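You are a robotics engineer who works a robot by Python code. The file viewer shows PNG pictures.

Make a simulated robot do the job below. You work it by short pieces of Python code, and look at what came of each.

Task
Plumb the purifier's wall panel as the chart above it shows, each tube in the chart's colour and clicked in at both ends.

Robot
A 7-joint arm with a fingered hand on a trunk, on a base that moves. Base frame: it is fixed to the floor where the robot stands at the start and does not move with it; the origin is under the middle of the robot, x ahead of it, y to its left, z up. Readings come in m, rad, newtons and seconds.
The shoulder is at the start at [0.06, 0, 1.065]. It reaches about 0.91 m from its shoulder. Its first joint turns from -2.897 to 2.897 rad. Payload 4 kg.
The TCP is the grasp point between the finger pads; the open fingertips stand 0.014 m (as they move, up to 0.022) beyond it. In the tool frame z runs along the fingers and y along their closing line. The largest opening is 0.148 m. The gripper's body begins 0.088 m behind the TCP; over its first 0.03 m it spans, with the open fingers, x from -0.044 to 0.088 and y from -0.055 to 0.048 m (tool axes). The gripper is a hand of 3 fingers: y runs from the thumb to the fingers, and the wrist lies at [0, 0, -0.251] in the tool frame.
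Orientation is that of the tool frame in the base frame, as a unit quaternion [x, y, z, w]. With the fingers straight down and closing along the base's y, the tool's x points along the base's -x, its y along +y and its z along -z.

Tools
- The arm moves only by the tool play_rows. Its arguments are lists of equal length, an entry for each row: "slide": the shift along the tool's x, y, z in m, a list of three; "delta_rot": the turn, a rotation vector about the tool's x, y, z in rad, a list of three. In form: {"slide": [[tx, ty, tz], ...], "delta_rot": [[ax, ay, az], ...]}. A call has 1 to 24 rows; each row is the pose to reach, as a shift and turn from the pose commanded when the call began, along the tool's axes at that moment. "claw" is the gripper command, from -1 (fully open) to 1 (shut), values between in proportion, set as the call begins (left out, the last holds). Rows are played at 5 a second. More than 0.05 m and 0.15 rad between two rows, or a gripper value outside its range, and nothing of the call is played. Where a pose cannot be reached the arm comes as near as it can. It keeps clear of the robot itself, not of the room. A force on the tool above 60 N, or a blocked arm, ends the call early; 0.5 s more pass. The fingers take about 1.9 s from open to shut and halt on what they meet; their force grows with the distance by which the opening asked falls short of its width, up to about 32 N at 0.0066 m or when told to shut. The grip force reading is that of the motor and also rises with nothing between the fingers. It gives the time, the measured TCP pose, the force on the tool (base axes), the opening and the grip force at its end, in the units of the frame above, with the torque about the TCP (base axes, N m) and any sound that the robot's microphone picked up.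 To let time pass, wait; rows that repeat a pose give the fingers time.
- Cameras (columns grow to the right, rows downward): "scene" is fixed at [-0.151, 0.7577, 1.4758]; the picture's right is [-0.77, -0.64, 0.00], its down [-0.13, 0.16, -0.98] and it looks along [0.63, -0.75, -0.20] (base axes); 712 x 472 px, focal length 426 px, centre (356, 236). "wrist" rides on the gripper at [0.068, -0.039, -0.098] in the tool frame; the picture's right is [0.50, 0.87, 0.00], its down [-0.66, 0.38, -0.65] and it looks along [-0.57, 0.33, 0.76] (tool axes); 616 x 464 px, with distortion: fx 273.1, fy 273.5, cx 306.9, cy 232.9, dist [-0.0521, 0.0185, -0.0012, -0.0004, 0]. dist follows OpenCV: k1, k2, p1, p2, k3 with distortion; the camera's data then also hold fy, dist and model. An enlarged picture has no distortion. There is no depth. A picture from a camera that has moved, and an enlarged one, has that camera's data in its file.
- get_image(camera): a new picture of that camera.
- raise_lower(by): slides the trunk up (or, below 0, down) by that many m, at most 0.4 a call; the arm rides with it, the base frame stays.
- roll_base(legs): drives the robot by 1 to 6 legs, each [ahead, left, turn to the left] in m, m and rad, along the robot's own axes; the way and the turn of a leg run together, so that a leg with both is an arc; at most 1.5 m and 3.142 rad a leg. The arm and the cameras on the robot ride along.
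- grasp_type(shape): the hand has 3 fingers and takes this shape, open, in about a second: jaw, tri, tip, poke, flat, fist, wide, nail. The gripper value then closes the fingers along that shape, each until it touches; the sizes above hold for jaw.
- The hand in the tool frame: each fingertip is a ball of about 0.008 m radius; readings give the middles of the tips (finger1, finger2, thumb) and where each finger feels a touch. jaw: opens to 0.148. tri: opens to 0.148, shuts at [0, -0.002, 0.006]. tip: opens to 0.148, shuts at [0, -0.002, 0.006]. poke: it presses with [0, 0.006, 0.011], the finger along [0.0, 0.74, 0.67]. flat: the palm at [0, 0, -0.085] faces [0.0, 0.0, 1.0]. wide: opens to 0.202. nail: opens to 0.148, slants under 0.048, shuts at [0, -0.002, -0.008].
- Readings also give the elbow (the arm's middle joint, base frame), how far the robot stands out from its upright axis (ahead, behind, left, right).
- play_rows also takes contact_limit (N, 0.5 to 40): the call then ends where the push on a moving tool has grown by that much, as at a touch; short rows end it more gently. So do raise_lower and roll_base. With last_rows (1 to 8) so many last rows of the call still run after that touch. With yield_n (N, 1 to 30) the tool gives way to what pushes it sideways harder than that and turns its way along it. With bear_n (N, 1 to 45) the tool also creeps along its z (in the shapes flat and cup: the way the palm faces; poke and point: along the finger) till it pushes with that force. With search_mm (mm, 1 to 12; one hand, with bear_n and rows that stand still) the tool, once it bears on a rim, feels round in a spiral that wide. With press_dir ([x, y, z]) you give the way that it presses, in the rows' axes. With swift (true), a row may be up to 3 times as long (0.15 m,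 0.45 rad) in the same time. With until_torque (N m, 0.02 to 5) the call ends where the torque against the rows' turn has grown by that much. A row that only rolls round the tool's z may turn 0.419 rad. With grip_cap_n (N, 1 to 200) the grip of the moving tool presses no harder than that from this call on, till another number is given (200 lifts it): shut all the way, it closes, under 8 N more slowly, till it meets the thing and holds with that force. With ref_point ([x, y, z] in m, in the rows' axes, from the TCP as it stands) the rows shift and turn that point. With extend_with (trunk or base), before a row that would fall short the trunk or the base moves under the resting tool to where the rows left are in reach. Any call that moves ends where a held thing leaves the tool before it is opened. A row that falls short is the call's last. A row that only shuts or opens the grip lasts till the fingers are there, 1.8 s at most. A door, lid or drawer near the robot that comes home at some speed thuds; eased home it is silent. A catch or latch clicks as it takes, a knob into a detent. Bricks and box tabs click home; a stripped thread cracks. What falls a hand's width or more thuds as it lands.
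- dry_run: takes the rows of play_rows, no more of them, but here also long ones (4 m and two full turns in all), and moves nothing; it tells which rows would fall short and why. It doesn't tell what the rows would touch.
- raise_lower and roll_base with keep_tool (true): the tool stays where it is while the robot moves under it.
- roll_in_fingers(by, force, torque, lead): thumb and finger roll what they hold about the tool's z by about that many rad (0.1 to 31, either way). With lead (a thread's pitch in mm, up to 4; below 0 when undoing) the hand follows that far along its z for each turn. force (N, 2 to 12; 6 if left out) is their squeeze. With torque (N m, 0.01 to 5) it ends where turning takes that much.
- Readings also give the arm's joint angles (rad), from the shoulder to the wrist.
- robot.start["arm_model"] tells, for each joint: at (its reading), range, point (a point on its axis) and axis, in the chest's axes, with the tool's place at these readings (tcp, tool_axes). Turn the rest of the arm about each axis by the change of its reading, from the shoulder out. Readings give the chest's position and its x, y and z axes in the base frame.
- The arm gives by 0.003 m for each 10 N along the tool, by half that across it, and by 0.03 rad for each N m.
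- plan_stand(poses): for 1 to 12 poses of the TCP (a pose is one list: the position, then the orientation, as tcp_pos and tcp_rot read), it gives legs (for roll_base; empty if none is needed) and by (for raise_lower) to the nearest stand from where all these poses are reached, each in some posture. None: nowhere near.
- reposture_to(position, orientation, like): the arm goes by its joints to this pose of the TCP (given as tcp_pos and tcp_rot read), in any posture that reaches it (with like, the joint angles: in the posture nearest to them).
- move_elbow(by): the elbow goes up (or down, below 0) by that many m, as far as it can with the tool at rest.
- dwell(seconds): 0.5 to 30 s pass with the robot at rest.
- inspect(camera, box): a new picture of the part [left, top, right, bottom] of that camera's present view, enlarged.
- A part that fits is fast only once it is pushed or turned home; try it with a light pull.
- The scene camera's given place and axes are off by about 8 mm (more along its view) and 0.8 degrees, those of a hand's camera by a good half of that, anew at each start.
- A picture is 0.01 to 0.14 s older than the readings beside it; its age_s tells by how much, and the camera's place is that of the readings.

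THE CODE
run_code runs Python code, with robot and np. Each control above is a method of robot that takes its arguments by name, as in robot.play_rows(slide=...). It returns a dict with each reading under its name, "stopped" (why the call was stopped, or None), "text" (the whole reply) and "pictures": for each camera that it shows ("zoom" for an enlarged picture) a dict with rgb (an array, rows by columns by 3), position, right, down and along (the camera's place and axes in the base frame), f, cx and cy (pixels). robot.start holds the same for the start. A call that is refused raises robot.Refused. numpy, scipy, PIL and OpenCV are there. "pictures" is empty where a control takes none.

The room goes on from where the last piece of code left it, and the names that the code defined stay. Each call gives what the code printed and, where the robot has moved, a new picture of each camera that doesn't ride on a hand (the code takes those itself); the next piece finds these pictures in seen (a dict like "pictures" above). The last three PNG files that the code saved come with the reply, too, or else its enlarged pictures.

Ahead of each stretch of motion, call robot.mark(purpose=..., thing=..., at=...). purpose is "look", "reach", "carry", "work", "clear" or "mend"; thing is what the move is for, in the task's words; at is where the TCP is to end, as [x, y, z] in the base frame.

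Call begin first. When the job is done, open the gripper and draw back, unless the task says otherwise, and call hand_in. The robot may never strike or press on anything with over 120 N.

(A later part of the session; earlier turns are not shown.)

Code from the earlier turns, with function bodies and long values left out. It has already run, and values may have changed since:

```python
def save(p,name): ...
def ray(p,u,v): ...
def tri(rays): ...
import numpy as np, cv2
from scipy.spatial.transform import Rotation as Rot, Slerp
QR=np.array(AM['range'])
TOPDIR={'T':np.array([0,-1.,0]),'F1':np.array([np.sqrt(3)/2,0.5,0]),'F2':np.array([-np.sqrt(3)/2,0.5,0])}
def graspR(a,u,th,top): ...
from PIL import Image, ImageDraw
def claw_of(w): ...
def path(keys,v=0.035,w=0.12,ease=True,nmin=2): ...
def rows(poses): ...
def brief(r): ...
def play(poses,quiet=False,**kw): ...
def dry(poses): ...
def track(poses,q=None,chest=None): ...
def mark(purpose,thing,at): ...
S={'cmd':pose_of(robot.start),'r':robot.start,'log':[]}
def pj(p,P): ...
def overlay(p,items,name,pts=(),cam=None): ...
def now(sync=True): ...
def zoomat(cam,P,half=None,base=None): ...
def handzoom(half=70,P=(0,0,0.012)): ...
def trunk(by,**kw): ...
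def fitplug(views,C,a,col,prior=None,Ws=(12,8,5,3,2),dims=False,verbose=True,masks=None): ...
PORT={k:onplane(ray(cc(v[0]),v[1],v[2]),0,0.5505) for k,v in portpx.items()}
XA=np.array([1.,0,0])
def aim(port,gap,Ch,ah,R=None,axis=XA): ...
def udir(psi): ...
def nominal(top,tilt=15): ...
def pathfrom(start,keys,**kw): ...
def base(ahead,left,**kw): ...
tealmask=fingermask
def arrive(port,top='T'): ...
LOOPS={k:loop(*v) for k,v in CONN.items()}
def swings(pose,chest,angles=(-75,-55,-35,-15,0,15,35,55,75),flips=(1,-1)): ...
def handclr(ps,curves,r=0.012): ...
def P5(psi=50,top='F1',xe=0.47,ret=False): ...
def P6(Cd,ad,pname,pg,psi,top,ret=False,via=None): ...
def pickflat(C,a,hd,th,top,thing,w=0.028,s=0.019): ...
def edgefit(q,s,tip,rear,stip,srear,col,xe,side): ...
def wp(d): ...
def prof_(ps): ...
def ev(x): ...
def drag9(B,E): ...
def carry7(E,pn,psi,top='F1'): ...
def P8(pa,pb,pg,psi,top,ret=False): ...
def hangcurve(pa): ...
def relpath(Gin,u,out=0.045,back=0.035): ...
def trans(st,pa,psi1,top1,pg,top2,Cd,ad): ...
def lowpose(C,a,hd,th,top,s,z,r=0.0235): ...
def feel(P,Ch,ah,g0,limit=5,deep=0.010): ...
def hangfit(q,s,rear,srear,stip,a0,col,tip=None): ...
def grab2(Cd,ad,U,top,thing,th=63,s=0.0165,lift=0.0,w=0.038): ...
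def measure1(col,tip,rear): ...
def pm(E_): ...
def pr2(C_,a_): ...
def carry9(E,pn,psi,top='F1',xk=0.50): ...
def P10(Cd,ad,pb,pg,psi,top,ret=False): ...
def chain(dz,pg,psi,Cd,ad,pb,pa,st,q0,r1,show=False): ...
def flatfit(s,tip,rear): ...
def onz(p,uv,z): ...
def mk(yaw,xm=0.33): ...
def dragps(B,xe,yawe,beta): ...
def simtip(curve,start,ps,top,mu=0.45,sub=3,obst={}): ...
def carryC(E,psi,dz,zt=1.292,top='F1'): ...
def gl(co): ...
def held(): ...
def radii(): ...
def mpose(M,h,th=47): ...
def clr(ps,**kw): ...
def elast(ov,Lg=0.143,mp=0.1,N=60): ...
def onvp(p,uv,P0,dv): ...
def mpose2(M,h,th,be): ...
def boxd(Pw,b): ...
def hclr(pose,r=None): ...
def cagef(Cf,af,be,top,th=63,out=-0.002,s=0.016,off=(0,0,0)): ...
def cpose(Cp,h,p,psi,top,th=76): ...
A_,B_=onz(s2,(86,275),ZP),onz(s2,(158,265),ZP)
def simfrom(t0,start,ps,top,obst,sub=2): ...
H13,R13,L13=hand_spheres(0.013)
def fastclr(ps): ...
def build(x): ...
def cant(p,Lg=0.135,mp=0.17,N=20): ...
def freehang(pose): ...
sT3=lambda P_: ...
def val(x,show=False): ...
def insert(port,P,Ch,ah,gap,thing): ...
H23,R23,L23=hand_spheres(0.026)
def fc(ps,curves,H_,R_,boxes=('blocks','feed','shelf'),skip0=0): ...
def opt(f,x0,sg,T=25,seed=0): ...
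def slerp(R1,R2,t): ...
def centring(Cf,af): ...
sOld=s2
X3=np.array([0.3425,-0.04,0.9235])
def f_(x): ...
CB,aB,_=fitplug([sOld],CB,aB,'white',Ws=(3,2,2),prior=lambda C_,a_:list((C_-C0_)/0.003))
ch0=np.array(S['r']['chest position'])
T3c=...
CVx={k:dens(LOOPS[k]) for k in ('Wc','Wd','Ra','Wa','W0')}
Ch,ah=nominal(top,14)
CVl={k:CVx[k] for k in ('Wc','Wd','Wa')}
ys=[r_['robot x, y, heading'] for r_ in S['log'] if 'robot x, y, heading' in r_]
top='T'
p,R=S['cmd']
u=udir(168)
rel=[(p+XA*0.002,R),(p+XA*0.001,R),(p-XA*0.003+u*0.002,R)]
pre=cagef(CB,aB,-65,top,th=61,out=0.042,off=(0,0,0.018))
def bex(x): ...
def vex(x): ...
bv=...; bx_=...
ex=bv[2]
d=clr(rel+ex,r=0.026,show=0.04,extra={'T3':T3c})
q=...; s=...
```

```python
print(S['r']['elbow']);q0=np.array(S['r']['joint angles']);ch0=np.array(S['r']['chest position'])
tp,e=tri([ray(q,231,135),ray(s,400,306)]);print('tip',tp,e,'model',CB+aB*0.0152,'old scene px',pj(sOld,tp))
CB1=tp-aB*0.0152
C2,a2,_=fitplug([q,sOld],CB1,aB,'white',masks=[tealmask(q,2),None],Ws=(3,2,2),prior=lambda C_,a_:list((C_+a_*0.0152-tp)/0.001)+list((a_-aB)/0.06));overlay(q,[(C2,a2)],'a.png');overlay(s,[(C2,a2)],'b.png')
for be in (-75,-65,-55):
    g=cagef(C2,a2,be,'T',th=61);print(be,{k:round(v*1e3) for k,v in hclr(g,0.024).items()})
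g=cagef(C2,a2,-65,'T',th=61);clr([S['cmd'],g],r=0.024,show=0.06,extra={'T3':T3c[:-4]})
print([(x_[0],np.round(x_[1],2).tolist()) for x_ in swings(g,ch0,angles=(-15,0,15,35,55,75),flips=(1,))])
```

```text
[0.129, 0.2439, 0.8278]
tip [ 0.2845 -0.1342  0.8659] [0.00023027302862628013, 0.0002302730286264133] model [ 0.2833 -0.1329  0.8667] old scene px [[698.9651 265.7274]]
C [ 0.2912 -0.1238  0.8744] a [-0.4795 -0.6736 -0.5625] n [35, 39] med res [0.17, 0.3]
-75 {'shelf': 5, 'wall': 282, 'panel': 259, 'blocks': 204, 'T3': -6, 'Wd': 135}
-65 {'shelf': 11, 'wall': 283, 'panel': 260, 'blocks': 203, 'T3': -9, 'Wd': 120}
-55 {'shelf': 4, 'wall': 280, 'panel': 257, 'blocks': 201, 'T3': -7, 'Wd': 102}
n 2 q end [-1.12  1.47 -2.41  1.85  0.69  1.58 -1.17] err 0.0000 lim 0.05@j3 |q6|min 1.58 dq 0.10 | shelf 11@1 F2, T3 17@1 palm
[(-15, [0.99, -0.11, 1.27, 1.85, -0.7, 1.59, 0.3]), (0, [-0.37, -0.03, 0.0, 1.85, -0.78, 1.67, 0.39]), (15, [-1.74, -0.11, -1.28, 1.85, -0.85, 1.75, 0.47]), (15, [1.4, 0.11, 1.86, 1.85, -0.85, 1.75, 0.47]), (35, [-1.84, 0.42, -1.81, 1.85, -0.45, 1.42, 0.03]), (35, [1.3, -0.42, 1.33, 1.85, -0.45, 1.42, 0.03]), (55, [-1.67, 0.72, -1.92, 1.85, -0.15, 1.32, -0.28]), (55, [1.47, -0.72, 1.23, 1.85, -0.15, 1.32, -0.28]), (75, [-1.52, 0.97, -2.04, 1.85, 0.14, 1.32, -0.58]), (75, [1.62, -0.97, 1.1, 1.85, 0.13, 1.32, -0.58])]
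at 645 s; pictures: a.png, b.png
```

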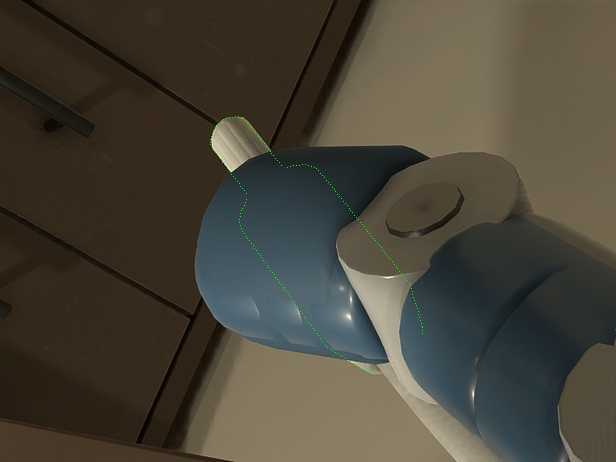

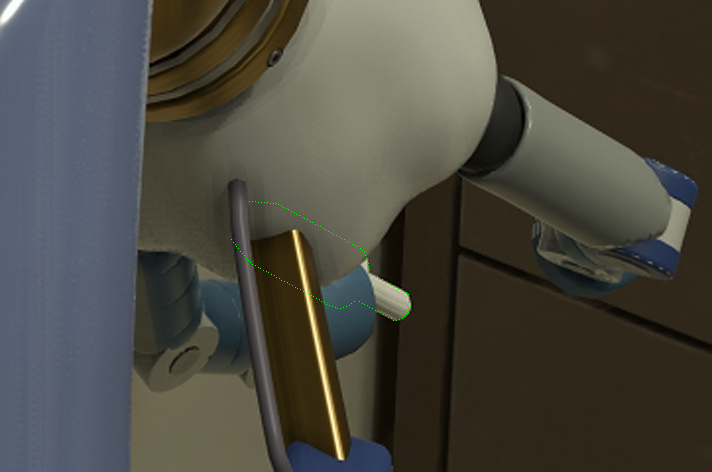

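```python
CB,aB=C2,a2;top='T';Ch,ah=nominal(top,14);port=PORT['VALVE_IN'];psi=88;dz=0.14
g=cagef(CB,aB,-65,top,th=61,s=0.0165,out=-0.001);G=aim(port,0.026,Ch,ah,graspR(XA,udir(psi),76,top))
def carryB(g):
    g1=(g[0]+[0,0,dz],g[1])
    keys=[cpose((0.255,-0.15,1.12),250,-35,-50,top),cpose((0.235,-0.17,1.21),272,-25,-20,top),cpose((0.31,-0.07,1.18),315,-10,35,top),cpose((0.42,0.07,1.10),358,0,80,top),G]
    return g1,pathfrom(g1,keys,v=0.04,w=0.135)
g1,cp=carryB(g);print(len(cp));ins=[aim(port,x,Ch,ah,G[1]) for x in (0.005,-0.016)]
for sw in (0,20,35,55):
    for qq in [x_[1] for x_ in swings(g,ch0,angles=(sw,),flips=(1,)) if x_[1][0]<0.5]:
        print(sw,np.round(qq,1),end=' ');clr(cp+ins,r=0.013,q=qq,chest=ch0+[0,0,dz],show=0.05)
print('as now',end=' ');clr(cp+ins,r=0.013,q=track([g],q0,ch0)[-1,:7],chest=ch0+[0,0,dz],show=0.05)
cur=np.array([CB-aB*0.0296,(0.322,-0.072,0.911),X3+[0,0,0.001],(0.3904,0.0364,0.93),(0.451,0.11,0.924),B_])
lift=[(g[0]+[0,0,dz*k],g[1]) for k in np.linspace(0.2,1,5)]
o,t=simtip(cur,g,lift+cp+ins,top,mu=0.5,obst={'Wc':LOOPS['Wc'],'Wd':LOOPS['Wd'],'Ra':LOOPS['Ra']});print(np.round(o,3))
```

```text
31
0 [-0.4 -0.   0.   1.8 -0.8  1.7  0.4] n 33 q end [-0.56  0.12 -0.03  2.05 -2.08  0.93 -2.34] err 0.0000 lim 0.05@j6 |q6|min 0.93 dq 0.21 | blocks 3@32 T, Wd 42@23 T, Wc -10@27 F1
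20 [-2.   0.2 -1.8  1.8 -0.6  1.5  0.2] n 33 q end [-2.61 -0.27 -1.94  2.05 -2.15  1.14 -2.49] err 0.0000 lim 0.05@j1 |q6|min 0.80 dq 0.23 | blocks 3@32 T, Wd 42@23 T, Wc -10@27 F1
35 [-1.8  0.4 -1.8  1.8 -0.5  1.4  0. ] n 33 q end [-2.61 -0.27 -1.94  2.05 -2.15  1.14 -2.49] err 0.0000 lim 0.05@j1 |q6|min 0.80 dq 0.21 | blocks 3@32 T, Wd 42@23 T, Wc -10@27 F1
55 [-1.7  0.7 -1.9  1.8 -0.2  1.3 -0.3] n 33 q end [-1.65  0.33 -1.3   2.05 -2.05  0.66 -2.14] err 0.0000 lim 0.13@j1 |q6|min 0.66 dq 0.26 | blocks 3@32 T, Wd 42@23 T, Wc -10@27 F1
as now n 33 q end [-1.65  1.14 -1.86  2.05 -0.68 -0.24 -2.93] err 0.0000 lim 0.05@j7 |q6|min 0.09 dq 0.18 | blocks 3@32 T, Wd 42@23 T, Wc -10@27 F1
[[ 0.296 -0.124  0.902  0.53   0.212  0.925  0.152  0.171  0.175]
 [ 0.296 -0.124  0.93   0.528  0.21   0.923  0.134  0.151  0.158]
 [ 0.296 -0.124  0.958  0.524  0.206  0.923  0.118  0.133  0.143]
 [ 0.296 -0.124  0.986  0.517  0.201  0.922  0.102  0.115  0.131]
 [ 0.296 -0.124  1.014  0.509  0.194  0.922  0.085  0.099  0.125]
 [ 0.29  -0.128  1.03   0.498  0.186  0.922  0.081  0.095  0.125]
 [ 0.279 -0.135  1.06   0.475  0.169  0.922  0.077  0.089  0.128]
 [ 0.268 -0.142  1.088  0.451  0.151  0.922  0.077  0.089  0.139]
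 [ 0.26  -0.148  1.113  0.427  0.134  0.922  0.079  0.091  0.154]
 [ 0.253 -0.154  1.135  0.401  0.118  0.922  0.085  0.095  0.17 ]
 [ 0.247 -0.158  1.154  0.375  0.104  0.922  0.095  0.103  0.185]
 [ 0.244 -0.161  1.169  0.35   0.093  0.922  0.106  0.114  0.199]
 [ 0.243 -0.162  1.181  0.262  0.063  0.899  0.119  0.126  0.21 ]
 [ 0.243 -0.161  1.189  0.248  0.047  0.896  0.158  0.153  0.218]
 [ 0.246 -0.157  1.195  0.237  0.046  0.897  0.165  0.16   0.224]
 [ 0.249 -0.152  1.198  0.228  0.048  0.896  0.171  0.166  0.227]
 [ 0.254 -0.146  1.2    0.22   0.05   0.893  0.175  0.17   0.228]
 [ 0.26  -0.138  1.2    0.212  0.053  0.889  0.179  0.172  0.227]
 [ 0.266 -0.13   1.199  0.206  0.055  0.885  0.181  0.172  0.226]
 [ 0.273 -0.122  1.196  0.2    0.057  0.879  0.181  0.168  0.224]
 [ 0.28  -0.112  1.193  0.195  0.06   0.874  0.179  0.159  0.221]
 [ 0.288 -0.102  1.19   0.191  0.062  0.868  0.174  0.149  0.219]
 [ 0.297 -0.09   1.185  0.188  0.064  0.861  0.166  0.138  0.216]
 [ 0.306 -0.078  1.18   0.186  0.065  0.854  0.155  0.126  0.213]
 [ 0.316 -0.065  1.175  0.186  0.067  0.846  0.141  0.114  0.211]
 [ 0.327 -0.051  1.168  0.187  0.069  0.837  0.126  0.102  0.21 ]
 [ 0.338 -0.037  1.161  0.19   0.07   0.828  0.109  0.09   0.209]
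 [ 0.35  -0.022  1.153  0.195  0.072  0.818  0.092  0.08   0.208]
 [ 0.362 -0.006  1.144  0.201  0.073  0.807  0.075  0.073  0.209]
 [ 0.376  0.01   1.135  0.209  0.073  0.796  0.058  0.071  0.21 ]
 [ 0.391  0.026  1.125  0.22   0.074  0.785  0.042  0.071  0.213]
 [ 0.41   0.041  1.114  0.236  0.074  0.773  0.027  0.074  0.216]
 [ 0.435  0.056  1.102  0.259  0.074  0.761  0.022  0.082  0.218]
 [ 0.47   0.067  1.088  0.292  0.073  0.748  0.027  0.097  0.221]
 [ 0.496  0.071  1.079  0.309  0.072  0.743  0.038  0.112  0.223]
 [ 0.509  0.072  1.075  0.302  0.072  0.749  0.043  0.12   0.224]
 [ 0.53   0.072  1.075  0.292  0.072  0.764  0.045  0.124  0.224]
 [ 0.551  0.072  1.075  0.285  0.072  0.781  0.046  0.127  0.224]]
at 645 s; pictures: none, as the robot has not moved
```

```python
mark('reach','overhanging plug of the last white tube',g[0])
r=robot.move_elbow(by=0.22);S['r']=r;S['log'].append(r);brief(r);print(r['elbow'])
now()
ps=path([cagef(CB,aB,-65,top,th=61,s=0.0165,out=0.02,off=(0,0,0.004)),g],v=0.012)
d=clr(ps,r=0.025,show=0.04)
if d['shelf']>=6 and d['err']<0.002:
    r=play(ps,claw=claw_of(0.038));C2,a2=centring(CB,aB);print((C2-CB)*1e3)
```

```text
t 646.4 stop None | p [ 0.2625 -0.0954  0.9199] dcmd mm [ 1.4 -0.5 -1.3] deg [0.05 0.09 0.24] | F [0.7, -0.3, 0.9] M [0.01, 0.01, 0.03] | w 0.0416 gf 0.1 | q [-1.911, 0.653, -2.051, 1.852, -0.272, 1.433, -0.236]
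[-0.0582, 0.1414, 1.0367]
cam-pose [ 0.2615 -0.0948  0.9211] vs cmd mm [ 0.3  0.1 -0. ] deg [-0.06 -0.04  0.06] vs read [-1.   0.6  1.2] tips [[0.025, 0.0149, 0.0061], [-0.0256, 0.0143, 0.005], [0.0003, -0.0294, 0.0062]]
n 6 q end [-1.73  0.61 -1.88  1.85 -0.26  1.34 -0.17] err 0.0000 lim 0.53@j3 |q6|min 1.34 dq 0.04 | shelf 11@5 F2
t 647.9 stop None | p [ 0.2996 -0.1131  0.8846] dcmd mm [-0.3 -3.9 -2.1] deg [ 0.07  0.32 -0.14] | F [0.1, -0.9, 0.5] M [0.0, -0.02, 0.0] | w 0.0374 gf 0.0 | q [-1.726, 0.614, -1.874, 1.854, -0.258, 1.337, -0.176]
    {"joints allow a turn about the tool's z of": [4.189, -3.316]}
cam-pose [ 0.2984 -0.111   0.8858] vs cmd mm [-1.5 -1.8 -0.9] deg [-0.    0.21 -0.14] vs read [-1.2  2.1  1.2] tips [[0.0229, 0.0134, 0.0056], [-0.0238, 0.013, 0.0059], [0.0001, -0.0269, 0.0062]]
C [ 0.2896 -0.121   0.875 ] a [-0.4604 -0.6906 -0.5577] n [177] med res [0.41]
plug at the fingertip plane (tool xy mm) [ 2.1 -4. ] s 10.2 axis [-0.015 -0.463  0.886]
[-1.577   2.7991  0.5926]
at 648 s; pictures: scene, a.png
```

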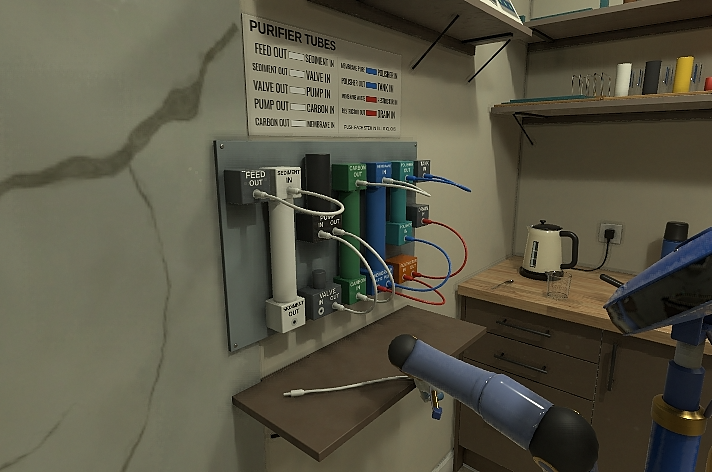

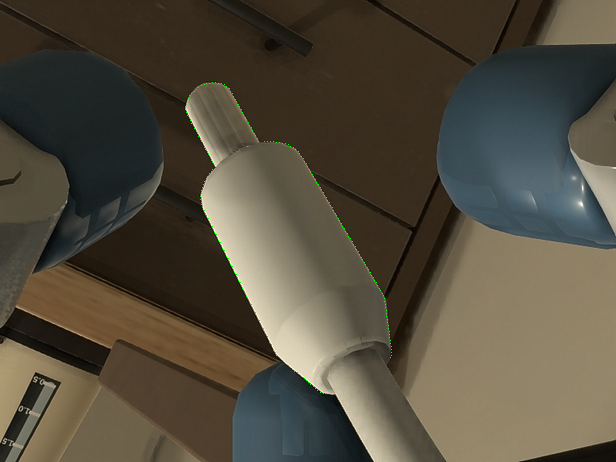

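```python
p,R=S['cmd'];g=(C2-a2*0.0155-R@np.array([0.0018,-0.0008,0.0055]),R);print(np.round((g[0]-p)*1e3,1),round(hclr(g,0.024)['shelf']*1e3),round(hclr(g,0.013)['shelf']*1e3))
if hclr(g,0.024)['shelf']>0.004:
    r=play([((p+g[0])/2,R),g,g]);C3,a3=centring(C2,a2)
```

```text
[-0.8  3.7  2.8] 13 14
t 648.6 stop None | p [ 0.2996 -0.1076  0.8882] dcmd mm [ 2.  -0.3 -0.4] deg [-0.03  0.07  0.11] | F [-0.5, -0.1, 0.2] M [0.0, -0.03, 0.01] | w 0.0374 gf 0.0 | q [-1.735, 0.618, -1.878, 1.843, -0.255, 1.351, -0.178]
    {"joints allow a turn about the tool's z of": [4.189, -3.316]}
cam-pose [ 0.298  -0.1061  0.8887] vs cmd mm [0.4 1.2 0.1] deg [-0.07  0.01  0.17] vs read [-1.6  1.5  0.5] tips [[0.0229, 0.0134, 0.0056], [-0.0238, 0.013, 0.0059], [0.0001, -0.0269, 0.0062]]
C [ 0.2898 -0.1206  0.8749] a [-0.4597 -0.6928 -0.5556] n [158] med res [0.22]
plug at the fingertip plane (tool xy mm) [ 1.6 -0.6] s 16.4 axis [-0.016 -0.464  0.886]
at 649 s; pictures: scene, a.png
```

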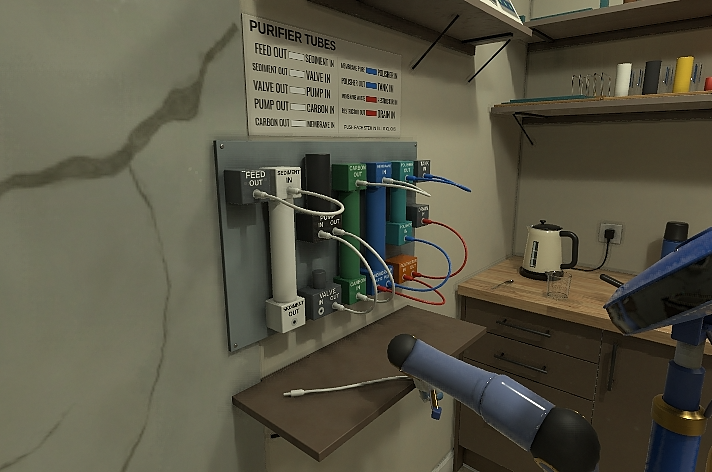

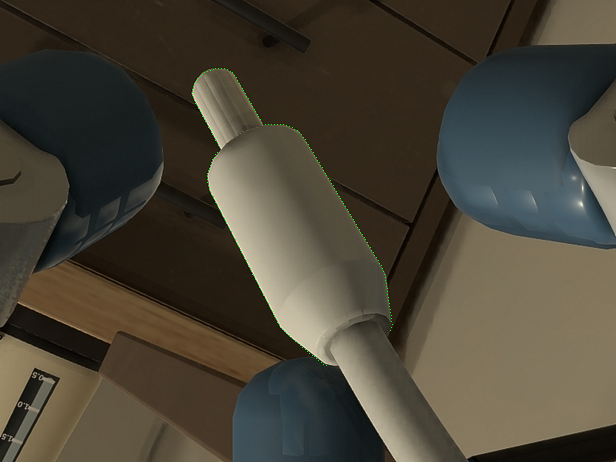

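```python
p,R=S['cmd'];g=(p+R@np.array([-0.0008,0,0]),R)
r=play([g]*5,claw=1,grip_cap_n=12);print(radii())
now(False);q=handzoom(75);save(q,'a.png')
q0=np.array(S['r']['joint angles']);ch0=np.array(S['r']['chest position'])
def carryB(g):
    g1=(g[0]+[0,0,dz],g[1])
    keys=[cpose((0.255,-0.15,1.12),250,-35,-50,top),cpose((0.235,-0.17,1.21),272,-25,-20,top),cpose((0.27,-0.02,1.19),318,-10,40,top),cpose((0.33,0.115,1.12),358,0,84,top),cpose((0.45,0.09,1.08),0,0,psi,top),G]
    return g1,pathfrom(g1,keys,v=0.04,w=0.135)
g1,cp=carryB(g);print(len(cp));clr(cp+ins,r=0.013,q=q0,chest=ch0+[0,0,dz],show=0.05);print(np.round(track(cp+ins,q0,ch0+[0,0,dz])[::3,:7],2))
o,t=simtip(cur,g,lift+cp+ins,top,mu=0.5,obst={'Wc':LOOPS['Wc'],'Wd':LOOPS['Wd']});print(np.round(o[4::2],3))
clr(lift,r=0.013,show=0.05)
```

```text
t 650.6 stop None | p [ 0.2986 -0.1072  0.8895] dcmd mm [ 0.6 -0.6  0.2] deg [ 0.04  0.06 -0.06] | F [0.2, -1.0, -0.1] M [-0.01, 0.01, -0.03] | w 0.01 gf 12.3 | q [-1.735, 0.616, -1.881, 1.843, -0.257, 1.351, -0.18]
    {'mean force': [0.54, -0.16, -0.02], 'touch': [[0.0044, 0.0025, 0.0032], [-0.0082, 0.0049, 0.0059], [-0.0025, -0.006, 0.007]], "joints allow a turn about the tool's z of": [4.189, -3.316]}
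[ 9.5 14.1 10.1]
cam-pose [ 0.2978 -0.108   0.8892] vs cmd mm [-0.2 -1.4 -0.1] deg [ 0.1   0.03 -0.05] vs read [-0.8 -0.8 -0.3] tips [[0.0087, 0.0039, 0.0053], [-0.0121, 0.0072, 0.0049], [0.0, -0.0101, 0.0052]]
34
n 36 q end [-1.73  0.51 -1.49  2.05 -2.09  0.49 -1.97] err 0.0001 lim 0.05@j1 |q6|min 0.44 dq 0.23 | blocks 3@35 T, Wc 11@31 F1
[[-1.77  0.59 -1.92  1.81 -0.29  1.4  -0.25]
 [-1.94  0.45 -2.09  1.64 -0.45  1.61 -0.71]
 [-2.12  0.41 -2.25  1.54 -0.55  1.67 -1.17]
 [-2.28  0.44 -2.34  1.55 -0.62  1.64 -1.53]
 [-2.42  0.49 -2.36  1.62 -0.68  1.59 -1.82]
 [-2.57  0.53 -2.35  1.71 -0.74  1.53 -2.07]
 [-2.72  0.56 -2.32  1.81 -0.8   1.45 -2.3 ]
 [-2.81  0.6  -2.28  1.92 -0.86  1.32 -2.51]
 [-2.81  0.69 -2.22  2.08 -0.9   1.06 -2.69]
 [-2.8   0.73 -2.16  2.24 -1.1   0.76 -2.72]
 [-2.35  0.68 -1.95  2.28 -1.69  0.44 -2.26]
 [-1.98  0.51 -1.68  2.17 -2.04  0.51 -2.  ]]
[[ 0.296 -0.124  1.014  0.509  0.194  0.922  0.085  0.099]
 [ 0.277 -0.134  1.062  0.474  0.169  0.922  0.077  0.09 ]
 [ 0.259 -0.148  1.114  0.426  0.134  0.922  0.079  0.091]
 [ 0.247 -0.158  1.154  0.375  0.105  0.922  0.095  0.104]
 [ 0.242 -0.161  1.181  0.261  0.063  0.899  0.119  0.126]
 [ 0.241 -0.152  1.196  0.233  0.05   0.897  0.167  0.163]
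 [ 0.244 -0.136  1.202  0.21   0.06   0.895  0.18   0.177]
 [ 0.248 -0.114  1.203  0.19   0.071  0.889  0.191  0.185]
 [ 0.254 -0.09   1.201  0.171  0.083  0.881  0.195  0.176]
 [ 0.262 -0.063  1.196  0.155  0.093  0.872  0.182  0.166]
 [ 0.27  -0.034  1.188  0.143  0.102  0.861  0.164  0.157]
 [ 0.281 -0.002  1.178  0.135  0.109  0.847  0.146  0.151]
 [ 0.294  0.03   1.164  0.134  0.115  0.829  0.131  0.149]
 [ 0.309  0.062  1.148  0.14   0.117  0.809  0.12   0.15 ]
 [ 0.334  0.092  1.127  0.158  0.116  0.787  0.108  0.152]
 [ 0.396  0.101  1.098  0.218  0.104  0.759  0.076  0.137]
 [ 0.47   0.083  1.08   0.291  0.084  0.741  0.052  0.125]
 [ 0.509  0.072  1.075  0.302  0.075  0.749  0.044  0.122]
 [ 0.551  0.072  1.075  0.285  0.073  0.781  0.046  0.127]]
n 5 q end [-1.61  0.5  -1.89  1.37 -0.34  1.67 -0.39] err 0.0000 lim 0.33@j6 |q6|min 1.41 dq 0.11 | shelf 9@0 F1
at 651 s; pictures: scene, a.png
```

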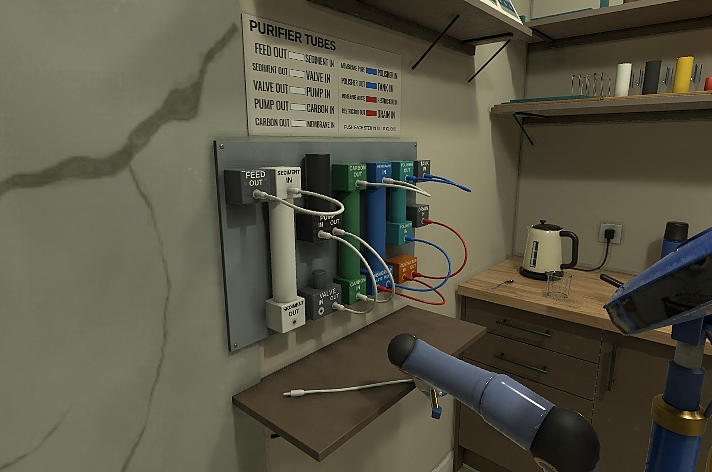

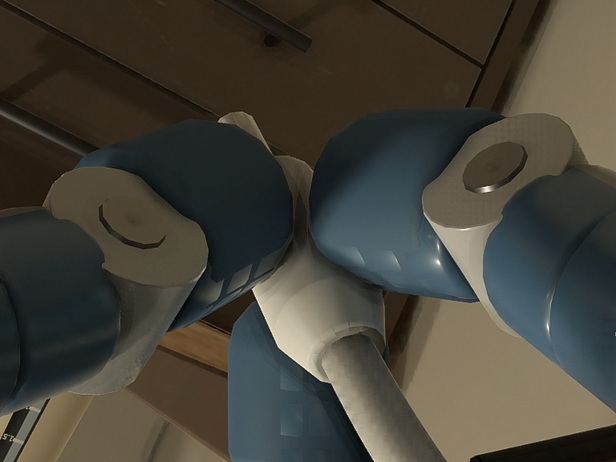

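```python
mark('carry','last white tube to VALVE IN',G[0]);trunk(dz);print(held(),radii())
d1=dry(cp[:14]);d2=dry(cp[1::2][:20]+ins)
```

```text
t 652.9 stop None | p [ 0.2981 -0.1079  1.0288] dcmd mm [ 0.1 -1.3 -0.5] deg [ 0.04  0.06 -0.06] | F [0.3, 0.4, 1.0] M [-0.02, -0.02, 0.01] | w 0.01 gf 11.9 | q [-1.74, 0.606, -1.874, 1.843, -0.265, 1.354, -0.168]
    {'touch': [[0.0036, 0.0032, 0.0038], [-0.0089, 0.0046, 0.0051], [-0.0019, -0.0053, 0.0057]]}
True [10.4 14.1 10.1]
every row is in reach
fingertips at the last pose, as now bent (base frame): [[0.236, -0.104, 1.202], [0.255, -0.095, 1.2], [0.247, -0.107, 1.216]]
would fall short: row 10, 11, 12, 13, 14, 15, 16, 17, 18, 19 (row 10: the arm would meet the robot's body; short by 0.025 m and 0.227 rad; another posture of the arm reaches the last pose; with extend_with the robot looks for a place from which the rows are in reach)
fingertips at the last pose, as now bent (base frame): [[0.537, 0.065, 1.085], [0.535, 0.064, 1.063], [0.539, 0.08, 1.076]]
at 653 s; pictures: scene
```

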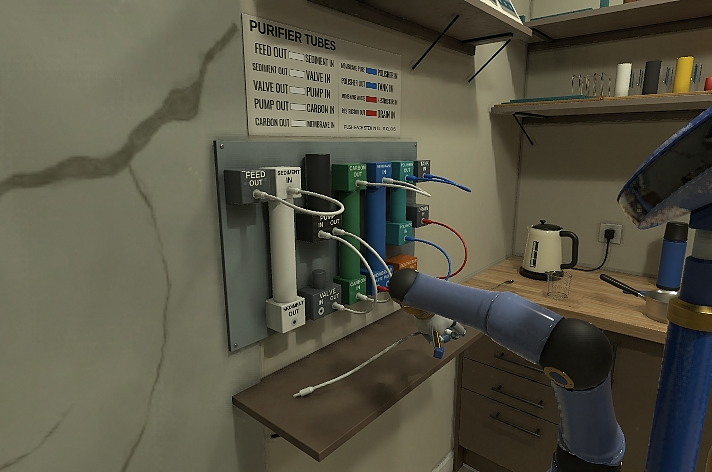

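```python
g1=S['cmd'];ch0=np.array(S['r']['chest position']);q0=np.array(S['r']['joint angles'])
def carryB2(k):
    keys=[cpose((0.26,-0.15,1.11),248,-35,-52,top),cpose((0.24,-0.17,1.20),265,-28,-35,top),cpose(k[0],k[1],-15,k[2],top),cpose(k[3],k[4],-5,k[5],top),cpose((0.46,0.10,1.085),358,0,psi-3,top),G]
    return path(keys,v=0.04,w=0.135)
for k in [((0.29,0.0,1.17),280,0,(0.38,0.15,1.12),325,50),((0.31,-0.02,1.16),285,0,(0.38,0.13,1.10),330,55),((0.30,0.02,1.15),275,-10,(0.40,0.17,1.11),320,40)]:
    cp=carryB2(k);print(len(cp));clr(cp+ins,r=0.013,show=0.05);d2=dry(cp[1::2]+[cp[-1]]+ins)
```

```text
31
n 33 q end [-1.66  0.33 -1.31  2.05 -2.06  0.66 -2.13] err 0.0001 lim 0.16@j6 |q6|min 0.66 dq 0.20 | blocks 3@32 T, Wc 14@30 F1
would fall short: row 13, 15 (row 13: joint 6 at its end (1 is at the shoulder); short by 0.019 m and 4.119 rad; another posture of the arm reaches the last pose; with extend_with the robot looks for a place from which the rows are in reach)
fingertips at the last pose, as now bent (base frame): [[0.537, 0.065, 1.085], [0.535, 0.063, 1.064], [0.539, 0.08, 1.076]]
31
n 33 q end [-2.54 -0.33 -1.83  2.05 -2.17  1.2  -2.53] err 0.0001 lim 0.26@j6 |q6|min 1.10 dq 0.21 | blocks 3@32 T, Wc 14@30 F1
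would fall short: row 13 (row 13: joint 6 at its end (1 is at the shoulder); short by 0.016 m and 3.84 rad; another posture of the arm reaches the last pose; with extend_with the robot looks for a place from which the rows are in reach)
fingertips at the last pose, as now bent (base frame): [[0.537, 0.065, 1.085], [0.535, 0.063, 1.064], [0.539, 0.08, 1.076]]
31
n 33 q end [-1.66  0.33 -1.31  2.05 -2.06  0.66 -2.13] err 0.0001 lim 0.16@j6 |q6|min 0.66 dq 0.21 | blocks 3@32 T, Wc 14@30 F1
would fall short: row 14 (row 14: joint 6 at its end (1 is at the shoulder); short by 0.022 m and 3.91 rad; another posture of the arm reaches the last pose; with extend_with the robot looks for a place from which the rows are in reach)
fingertips at the last pose, as now bent (base frame): [[0.537, 0.065, 1.085], [0.535, 0.063, 1.064], [0.539, 0.08, 1.076]]
at 658 s; pictures: scene
```

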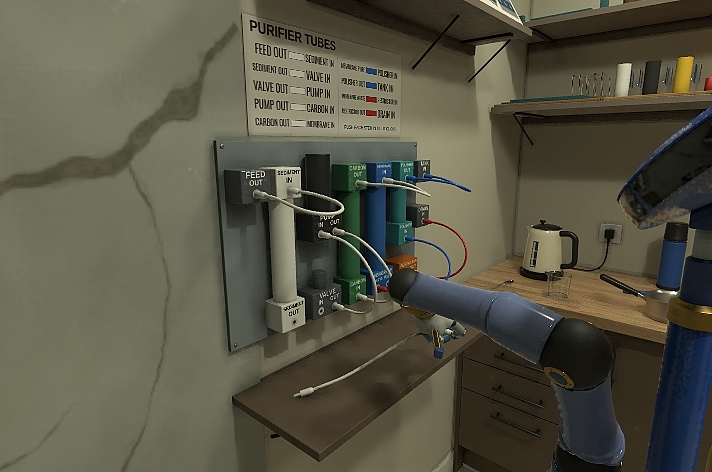

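```python
def dry2(ps):
    rw=rows(ps)
    if isinstance(rw,dict): sl,dr_=rw['slide'],rw['delta_rot']
    else: sl,dr_=rw
    dr_=np.array(dr_,float);prev=np.zeros(3)
    for i_ in range(len(dr_)):
        n_=np.linalg.norm(dr_[i_]);alt=dr_[i_]*(1-2*np.pi/max(n_,1e-9))
        if np.linalg.norm(alt-prev)<np.linalg.norm(dr_[i_]-prev): dr_[i_]=alt
        prev=dr_[i_]
    r=robot.dry_run(slide=[list(map(float,x_)) for x_ in sl],delta_rot=dr_.tolist());t_=r['text'].split('\n')[0];print('   ',t_[:230]);return t_.startswith('every')
KS=[((0.29,0.0,1.17),280,0,(0.38,0.15,1.12),325,50),((0.31,-0.02,1.16),285,0,(0.38,0.13,1.10),330,55),((0.30,0.02,1.15),275,-10,(0.40,0.17,1.11),320,40)]
for k in KS:
    cp=carryB2(k);dry2(cp[1:14:2]+cp[14::1][:-1:1][::1][:15]+ins)
cp=carryB2(KS[0]);o,t=simtip(cur,g,lift+cp+ins,top,mu=0.5,obst={'Wc':LOOPS['Wc'],'Wd':LOOPS['Wd']});print(np.round(o[4::2],3));print(radii())
```

```text
every row is in reach
    every row is in reach
    every row is in reach
[[ 0.296 -0.124  1.014  0.509  0.194  0.922  0.085  0.099]
 [ 0.277 -0.136  1.064  0.473  0.167  0.922  0.076  0.088]
 [ 0.258 -0.152  1.123  0.418  0.125  0.922  0.077  0.088]
 [ 0.247 -0.161  1.169  0.357  0.09   0.922  0.098  0.105]
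 [ 0.25  -0.138  1.188  0.266  0.071  0.898  0.128  0.131]
 [ 0.263 -0.092  1.186  0.259  0.11   0.886  0.139  0.146]
 [ 0.28  -0.039  1.176  0.257  0.157  0.867  0.129  0.13 ]
 [ 0.299  0.005  1.166  0.252  0.191  0.848  0.109  0.122]
 [ 0.317  0.042  1.156  0.246  0.215  0.831  0.094  0.125]
 [ 0.336  0.074  1.147  0.239  0.231  0.816  0.092  0.136]
 [ 0.354  0.101  1.136  0.234  0.238  0.803  0.096  0.15 ]
 [ 0.375  0.121  1.125  0.234  0.234  0.79   0.104  0.162]
 [ 0.397  0.13   1.114  0.24   0.217  0.777  0.106  0.168]
 [ 0.421  0.124  1.103  0.253  0.181  0.764  0.095  0.159]
 [ 0.451  0.106  1.091  0.276  0.132  0.751  0.075  0.144]
 [ 0.497  0.078  1.078  0.308  0.081  0.743  0.05   0.126]
 [ 0.53   0.072  1.075  0.292  0.076  0.764  0.045  0.124]]
[10.4 14.1 10.1]
at 662 s; pictures: scene
```

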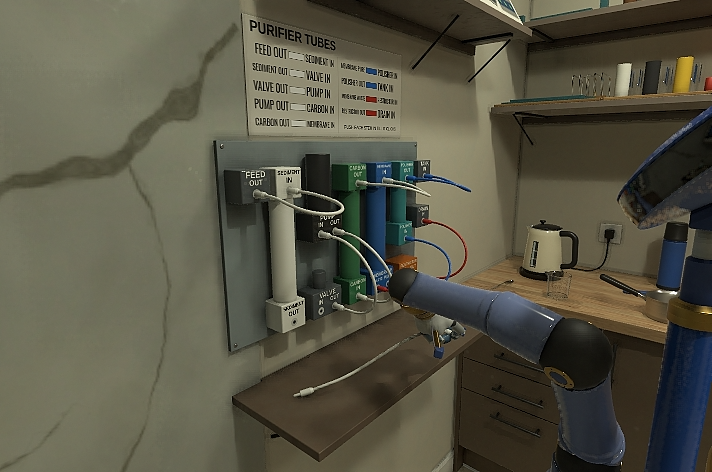

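```python
cp1=path([cpose((0.26,-0.15,1.11),248,-35,-52,top),cpose((0.245,-0.165,1.195),263,-28,-36,top)],v=0.028,w=0.11)
r=play(cp1,claw=1,grip_cap_n=12);print(held(),radii())
now(False);q=handzoom(75);save(q,'a.png')
k=KS[0];cp2=path([cpose(k[0],k[1],-15,k[2],top),cpose(k[3],k[4],-5,k[5],top),cpose((0.46,0.10,1.085),358,0,psi-3,top),G],v=0.04,w=0.135);print(len(cp2));clr(cp2+ins,r=0.013,show=0.05);dry2(cp2[-22:]+ins)
```

```text
t 668.2 stop None | p [ 0.246  -0.1496  1.2059] dcmd mm [-0.4 -1.6  0.7] deg [0.09 0.07 0.13] | F [0.3, 0.2, 0.1] M [-0.03, 0.02, 0.01] | w 0.009 gf 11.5 | q [-2.089, 0.401, -2.258, 1.459, -0.555, 1.677, -1.216]
    {'touch': [[0.0051, 0.0017, 0.0037], [-0.0078, 0.0074, 0.0043], [-0.0007, -0.0024, 0.0065]], "joints allow a turn about the tool's z of": [5.061, -1.92]}
True [ 8.8 16.2  8. ]
cam-pose [ 0.2459 -0.1482  1.2071] vs cmd mm [-0.5 -0.2  1.9] deg [-0.05 -0.01  0.1 ] vs read [-0.1  1.4  1.2] tips [[0.0088, 0.0007, 0.005], [-0.0121, 0.0107, 0.0048], [0.0, -0.008, 0.0043]]
24
n 26 q end [-1.66  0.33 -1.3   2.05 -2.06  0.66 -2.13] err 0.0000 lim 0.19@j6 |q6|min 0.66 dq 0.21 | blocks 3@25 T, Wc 14@23 F1
    every row is in reach
at 670 s; pictures: scene, a.png
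```

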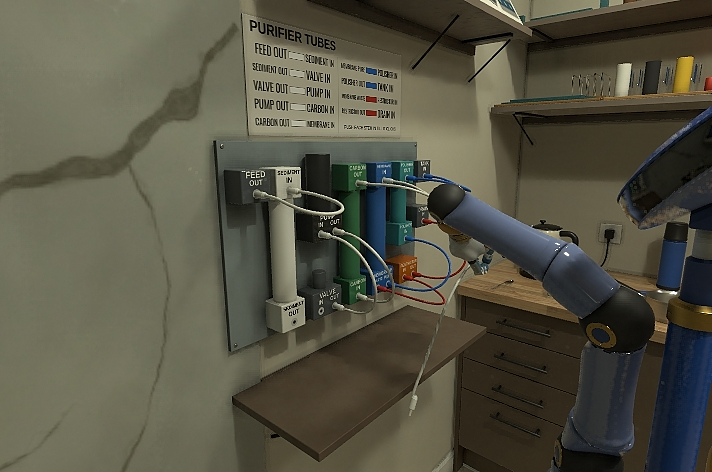

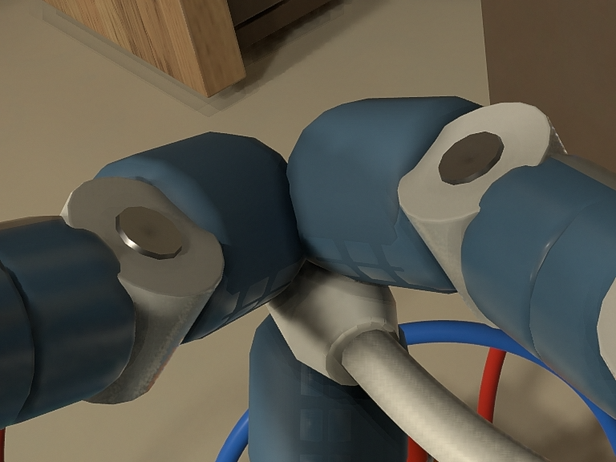

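```python
r=play(cp2,claw=1,grip_cap_n=6);print(held(),radii())
q,s,P=arrive(port)
```

```text
t 676.5 stop stopped in row 15: the held thing left the tool; the commanded pose is now the measured one | p [0.3429 0.1156 1.1387] dcmd mm [0. 0. 0.] deg [0. 0. 0.] | F [0.0, 0.7, 0.7] M [-0.03, 0.01, 0.02] | w 0.0 gf 0.0 | q [-1.876, 0.459, -1.234, 1.501, -0.88, 1.609, -2.114]
    {"joints allow a turn about the tool's z of": [6.283, -0.873], 'heard': 'thud, thud', 'stopped in row 15': 'the held thing left the tool; the commanded pose is now the measured one'}
False [8.2 9.2 6.7]
cam-pose [0.3435 0.1157 1.1386] vs cmd mm [ 0.6  0.1 -0.1] deg [ 0.07 -0.14 -0.06] vs read [ 0.6  0.1 -0.1] tips [[0.0073, 0.0037, 0.0072], [-0.0078, 0.0048, 0.0059], [0.0, -0.0067, 0.0073]]
port [0.5506 0.0718 1.0754] R [9.45 3.7 ] n [0, 0] res 0.0
   vs table mm [0. 0. 0.]
at 677 s; pictures: scene, a.png, b.png
```

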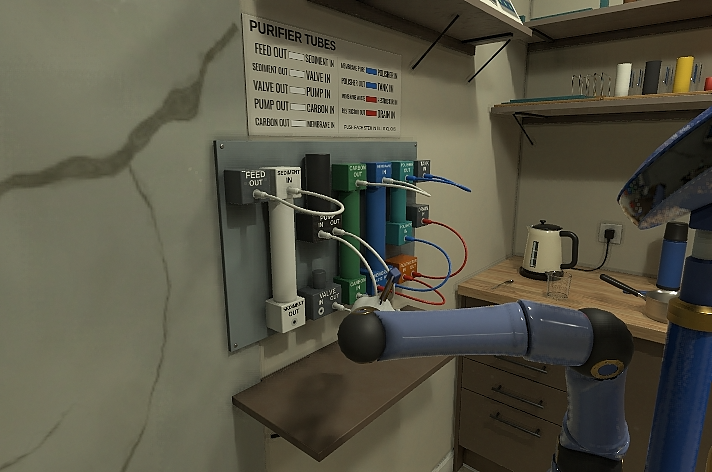

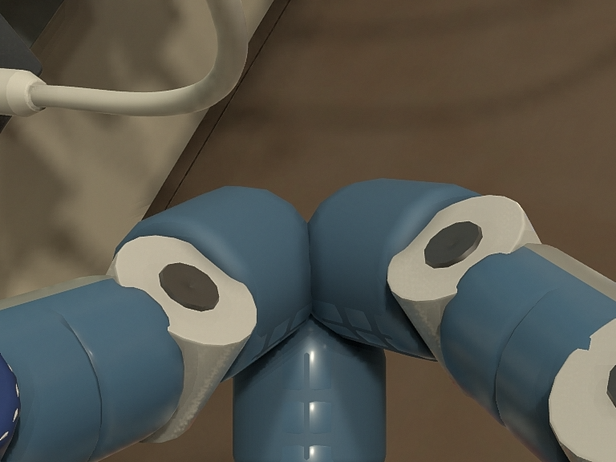

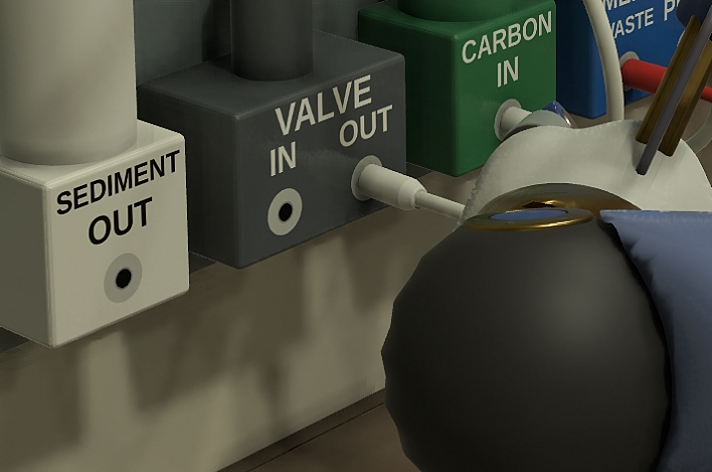

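```python
print(S['r']['text']);save(S['w'],'a.png')
print(S['w']['position'],S['w']['along'],S['w']['down'])
print({k:v for k,v in robot.start.items() if k not in ('pictures','text','arm_model')})
```

```text
time: 676.5
tcp_pos: [0.3429, 0.1156, 1.1387]
tcp_rot: [-0.452, 0.65, -0.611, -0.021]
force: [0.0, 0.7, 0.7]
moment: [-0.03, 0.01, 0.02]
grip_width: 0.0
grasp_force: 0.0
shape: jaw
fingertips: [[0.0073, 0.0037, 0.0072], [-0.0078, 0.0048, 0.0059], [0.0, -0.0067, 0.0073]]
joint angles: [-1.876, 0.459, -1.234, 1.501, -0.88, 1.609, -2.114]
elbow: [-0.0417, 0.1141, 1.1962]
joints allow a turn about the tool's z of: [6.283, -0.873]
trunk travel left (down, up): [-0.334, 0.256]
robot x, y, heading: [-0.0817, -0.05, -0.004]
stands out: [0.45, 0.335, 0.426, 0.325]
chest position: [-0.0859, -0.0489, 0.8996]
chest axes: [[1.0, -0.0029, 0.0], [0.0029, 1.0, -0.0002], [0.0, 0.0002, 1.0]]
heard: thud, thud
stopped in row 15: the held thing left the tool; the commanded pose is now the measured one
[0.2756 0.1631 1.2329] [ 0.5321 -0.3476 -0.772 ] [-0.1864  0.8414 -0.5074]
{'stopped': None, 'time': 0.0, 'tcp_pos': [0.2358, -0.276, 0.9886], 'tcp_rot': [0.0, 1.0, 0.0, 0.0], 'force': [-0.3, 0.0, 0.7], 'moment': [0.03, 0.0, 0.01], 'grip_width': 0.1476, 'grasp_force': 0.1, 'shape': 'jaw', 'fingertips': [[0.071, 0.0406, 0.0056], [-0.072, 0.0408, 0.0063], [0.0002, -0.0815, 0.0066]], 'joint angles': [0.007, 0.045, -1.014, 2.18, 0.047, 0.937, -2.62], 'elbow': [0.0954, -0.031, 1.3999], 'trunk travel left (down, up)': [-0.5, 0.09], 'robot x, y, heading': [-0.003, 0.0016, 0.001], 'stands out': [0.319, 0.285, 0.321, 0.366], 'chest position': [0.0014, 0.0005, 1.065], 'chest axes': [[1.0, 0.0, 0.0], [0.0, 1.0, 0.0], [0.0, 0.0, 1.0]]}
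at 677 s; pictures: a.png
```

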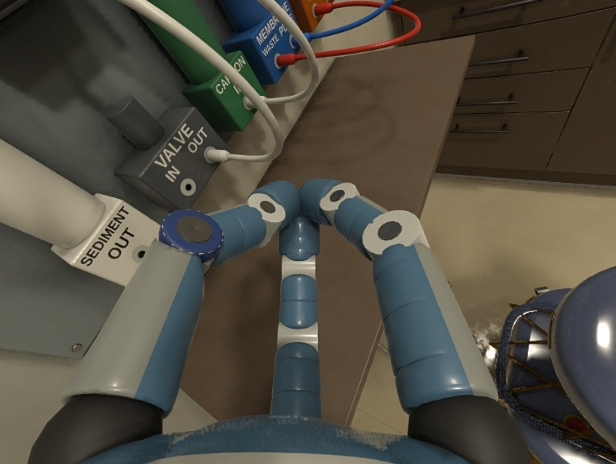

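```python
z1=robot.inspect(camera='wrist',box=[430,260,590,420])['pictures']['zoom'];Image.fromarray(z1['rgb']).save('a.png')
z2=robot.inspect(camera='wrist',box=[320,320,470,450])['pictures']['zoom'];Image.fromarray(z2['rgb']).save('b.png')
for uv in ((480,335),(500,350),(520,300),(370,400),(440,180),(600,190)): print(uv,np.round(onz(S['w'],uv,0.0),3))
```

```text
(480, 335) [ 0.198 -0.135  0.   ]
(500, 350) [ 0.128 -0.105  0.   ]
(520, 300) [ 0.093 -0.313  0.   ]
(370, 400) [0.506 0.247 0.   ]
(440, 180) [ 0.505 -0.862  0.   ]
(600, 190) [-0.12  -0.879  0.   ]
at 677 s; pictures: a.png, b.png
```

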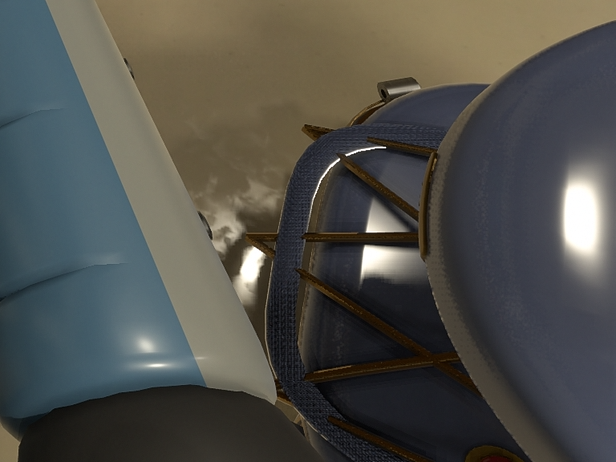

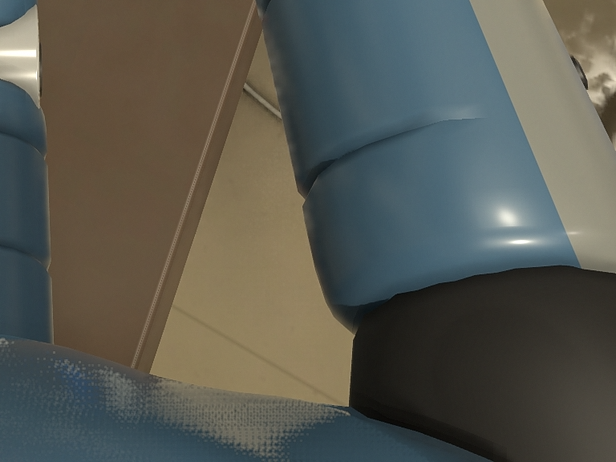

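```python
def vpose(P_,camaz,tilt=0,tiltaz=0):
    """tool z down (leaning by tilt toward tiltaz), the camera's side facing azimuth camaz (deg)"""
    a_=np.radians(camaz-30);xa=np.array([np.cos(a_),np.sin(a_),0]);za=np.array([0,0,-1.]);R=np.c_[xa,np.cross(za,xa),za]
    t_=np.radians(tiltaz);R=Rot.from_rotvec(np.radians(tilt)*np.array([np.sin(t_),-np.cos(t_),0])).as_matrix()@R;return np.array(P_,float),R
print(vpose((0,0,0),0)[1]@np.array([0.068,-0.039,0]),vpose((0,0,0),0,20,0)[1][:,2])
st=S['cmd']
for caz in (-150,-120,-90):
    Lk=vpose((0.24,0.03,1.0),caz);ps=path([(np.array([0.28,0.09,1.10]),slerp(st[1],Lk[1],0.3)),Lk],v=0.035,w=0.13);print(caz,end=' ');d=clr(ps,r=0.04,show=0.06);dry2(ps)
```

```text
[ 0.0784 -0.0002  0.    ] [ 0.342   0.     -0.9397]
-150 n 15 q end [-1.79 -0.63 -0.89  1.88 -0.48  1.68 -0.62] err 0.0000 lim 0.11@j6 |q6|min 1.64 dq 0.26 | Wc 58@1 T
    every row is in reach
-120 n 13 q end [-1.87 -0.7  -0.89  1.88 -0.53  1.72 -1.07] err 0.0001 lim 0.11@j6 |q6|min 1.64 dq 0.22 | Wc 58@0 T
    every row is in reach
-90 n 12 q end [-1.99 -0.8  -0.88  1.88 -0.6   1.79 -1.48] err 0.0000 lim 0.08@j6 |q6|min 1.63 dq 0.20 | Wc 59@0 T
    every row is in reach
at 677 s; pictures: scene
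```

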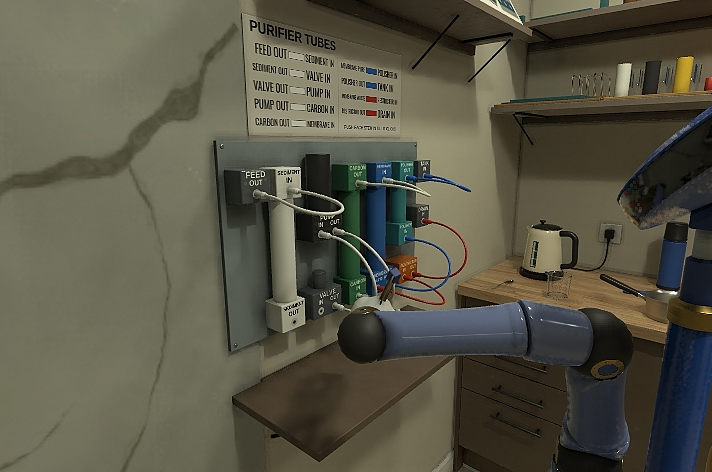

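```python
Lk=vpose((0.24,0.03,1.0),-120);ps=path([(np.array([0.28,0.09,1.10]),slerp(st[1],Lk[1],0.3)),Lk],v=0.035,w=0.13)
mark('mend','look for the fallen white tube on the floor',Lk[0]-[0,0,0.33]);r=play(ps,claw=claw_of(0.07),grip_cap_n=200)
if not r['stopped']:
    trunk(-0.33);now();save(S['w'],'a.png');print(S['r']['elbow'])
```

```text
t 679.8 stop None | p [0.2411 0.0288 1.0015] dcmd mm [ 1.1 -1.2  1.5] deg [ 0.31 -0.27 -0.09] | F [-0.2, -0.6, -0.1] M [0.02, 0.02, 0.04] | w 0.0688 gf 0.0 | q [-1.861, -0.691, -0.89, 1.885, -0.527, 1.707, -1.079]
    {"joints allow a turn about the tool's z of": [4.712, -2.269]}
t 684.4 stop None | p [0.2403 0.0284 0.6701] dcmd mm [ 0.3 -1.6  0.1] deg [ 0.2  -0.3   0.02] | F [0.5, 0.2, -0.2] M [0.0, -0.01, -0.01] | w 0.0688 gf 0.0 | q [-1.864, -0.689, -0.894, 1.883, -0.527, 1.709, -1.08]
cam-pose [0.2415 0.0298 0.671 ] vs cmd mm [ 1.5 -0.2  1. ] deg [ 0.17 -0.22 -0.16] vs read [1.2 1.4 0.9] tips [[0.0376, 0.0212, 0.0065], [-0.0369, 0.0219, 0.0061], [0.0002, -0.0427, 0.0059]]
[0.0565, -0.2295, 0.8453]
at 684 s; pictures: scene, a.png
```

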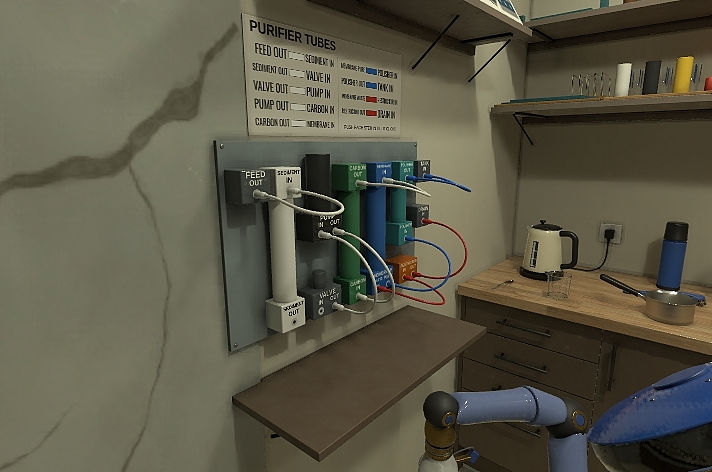

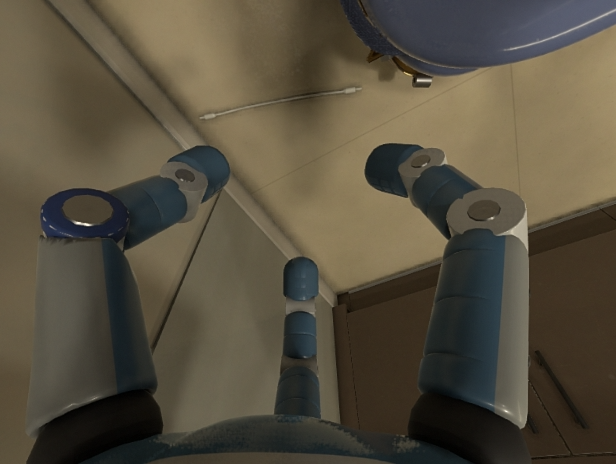

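```python
w=S['w'];ZF=0.0066
E1=onz(w,(203,118),ZF);E2=onz(w,(358,89),ZF);print(E1,E2,np.linalg.norm(E1-E2),onz(w,(285,100),0.003))
print('skirting foot',onz(w,(190,125),0),onz(w,(300,245),0),'wheel',onz(w,(420,80),0.0))
z1=zoomat('wrist',E1*0.93+E2*0.07,22);z2=zoomat('wrist',E2*0.93+E1*0.07,22);save(z1,'a.png');save(z2,'b.png');z3=zoomat('wrist',(E1+E2)/2,140);save(z3,'c.png')
```

```text
[0.5734 0.0331 0.0066] [0.1777 0.1792 0.0066] 0.4217372331029179 [0.355  0.1089 0.003 ]
skirting foot [0.622  0.0291 0.    ] [0.5931 0.5812 0.    ] wheel [0.0312 0.2393 0.    ]
at 684 s; pictures: a.png, b.png, c.png
```

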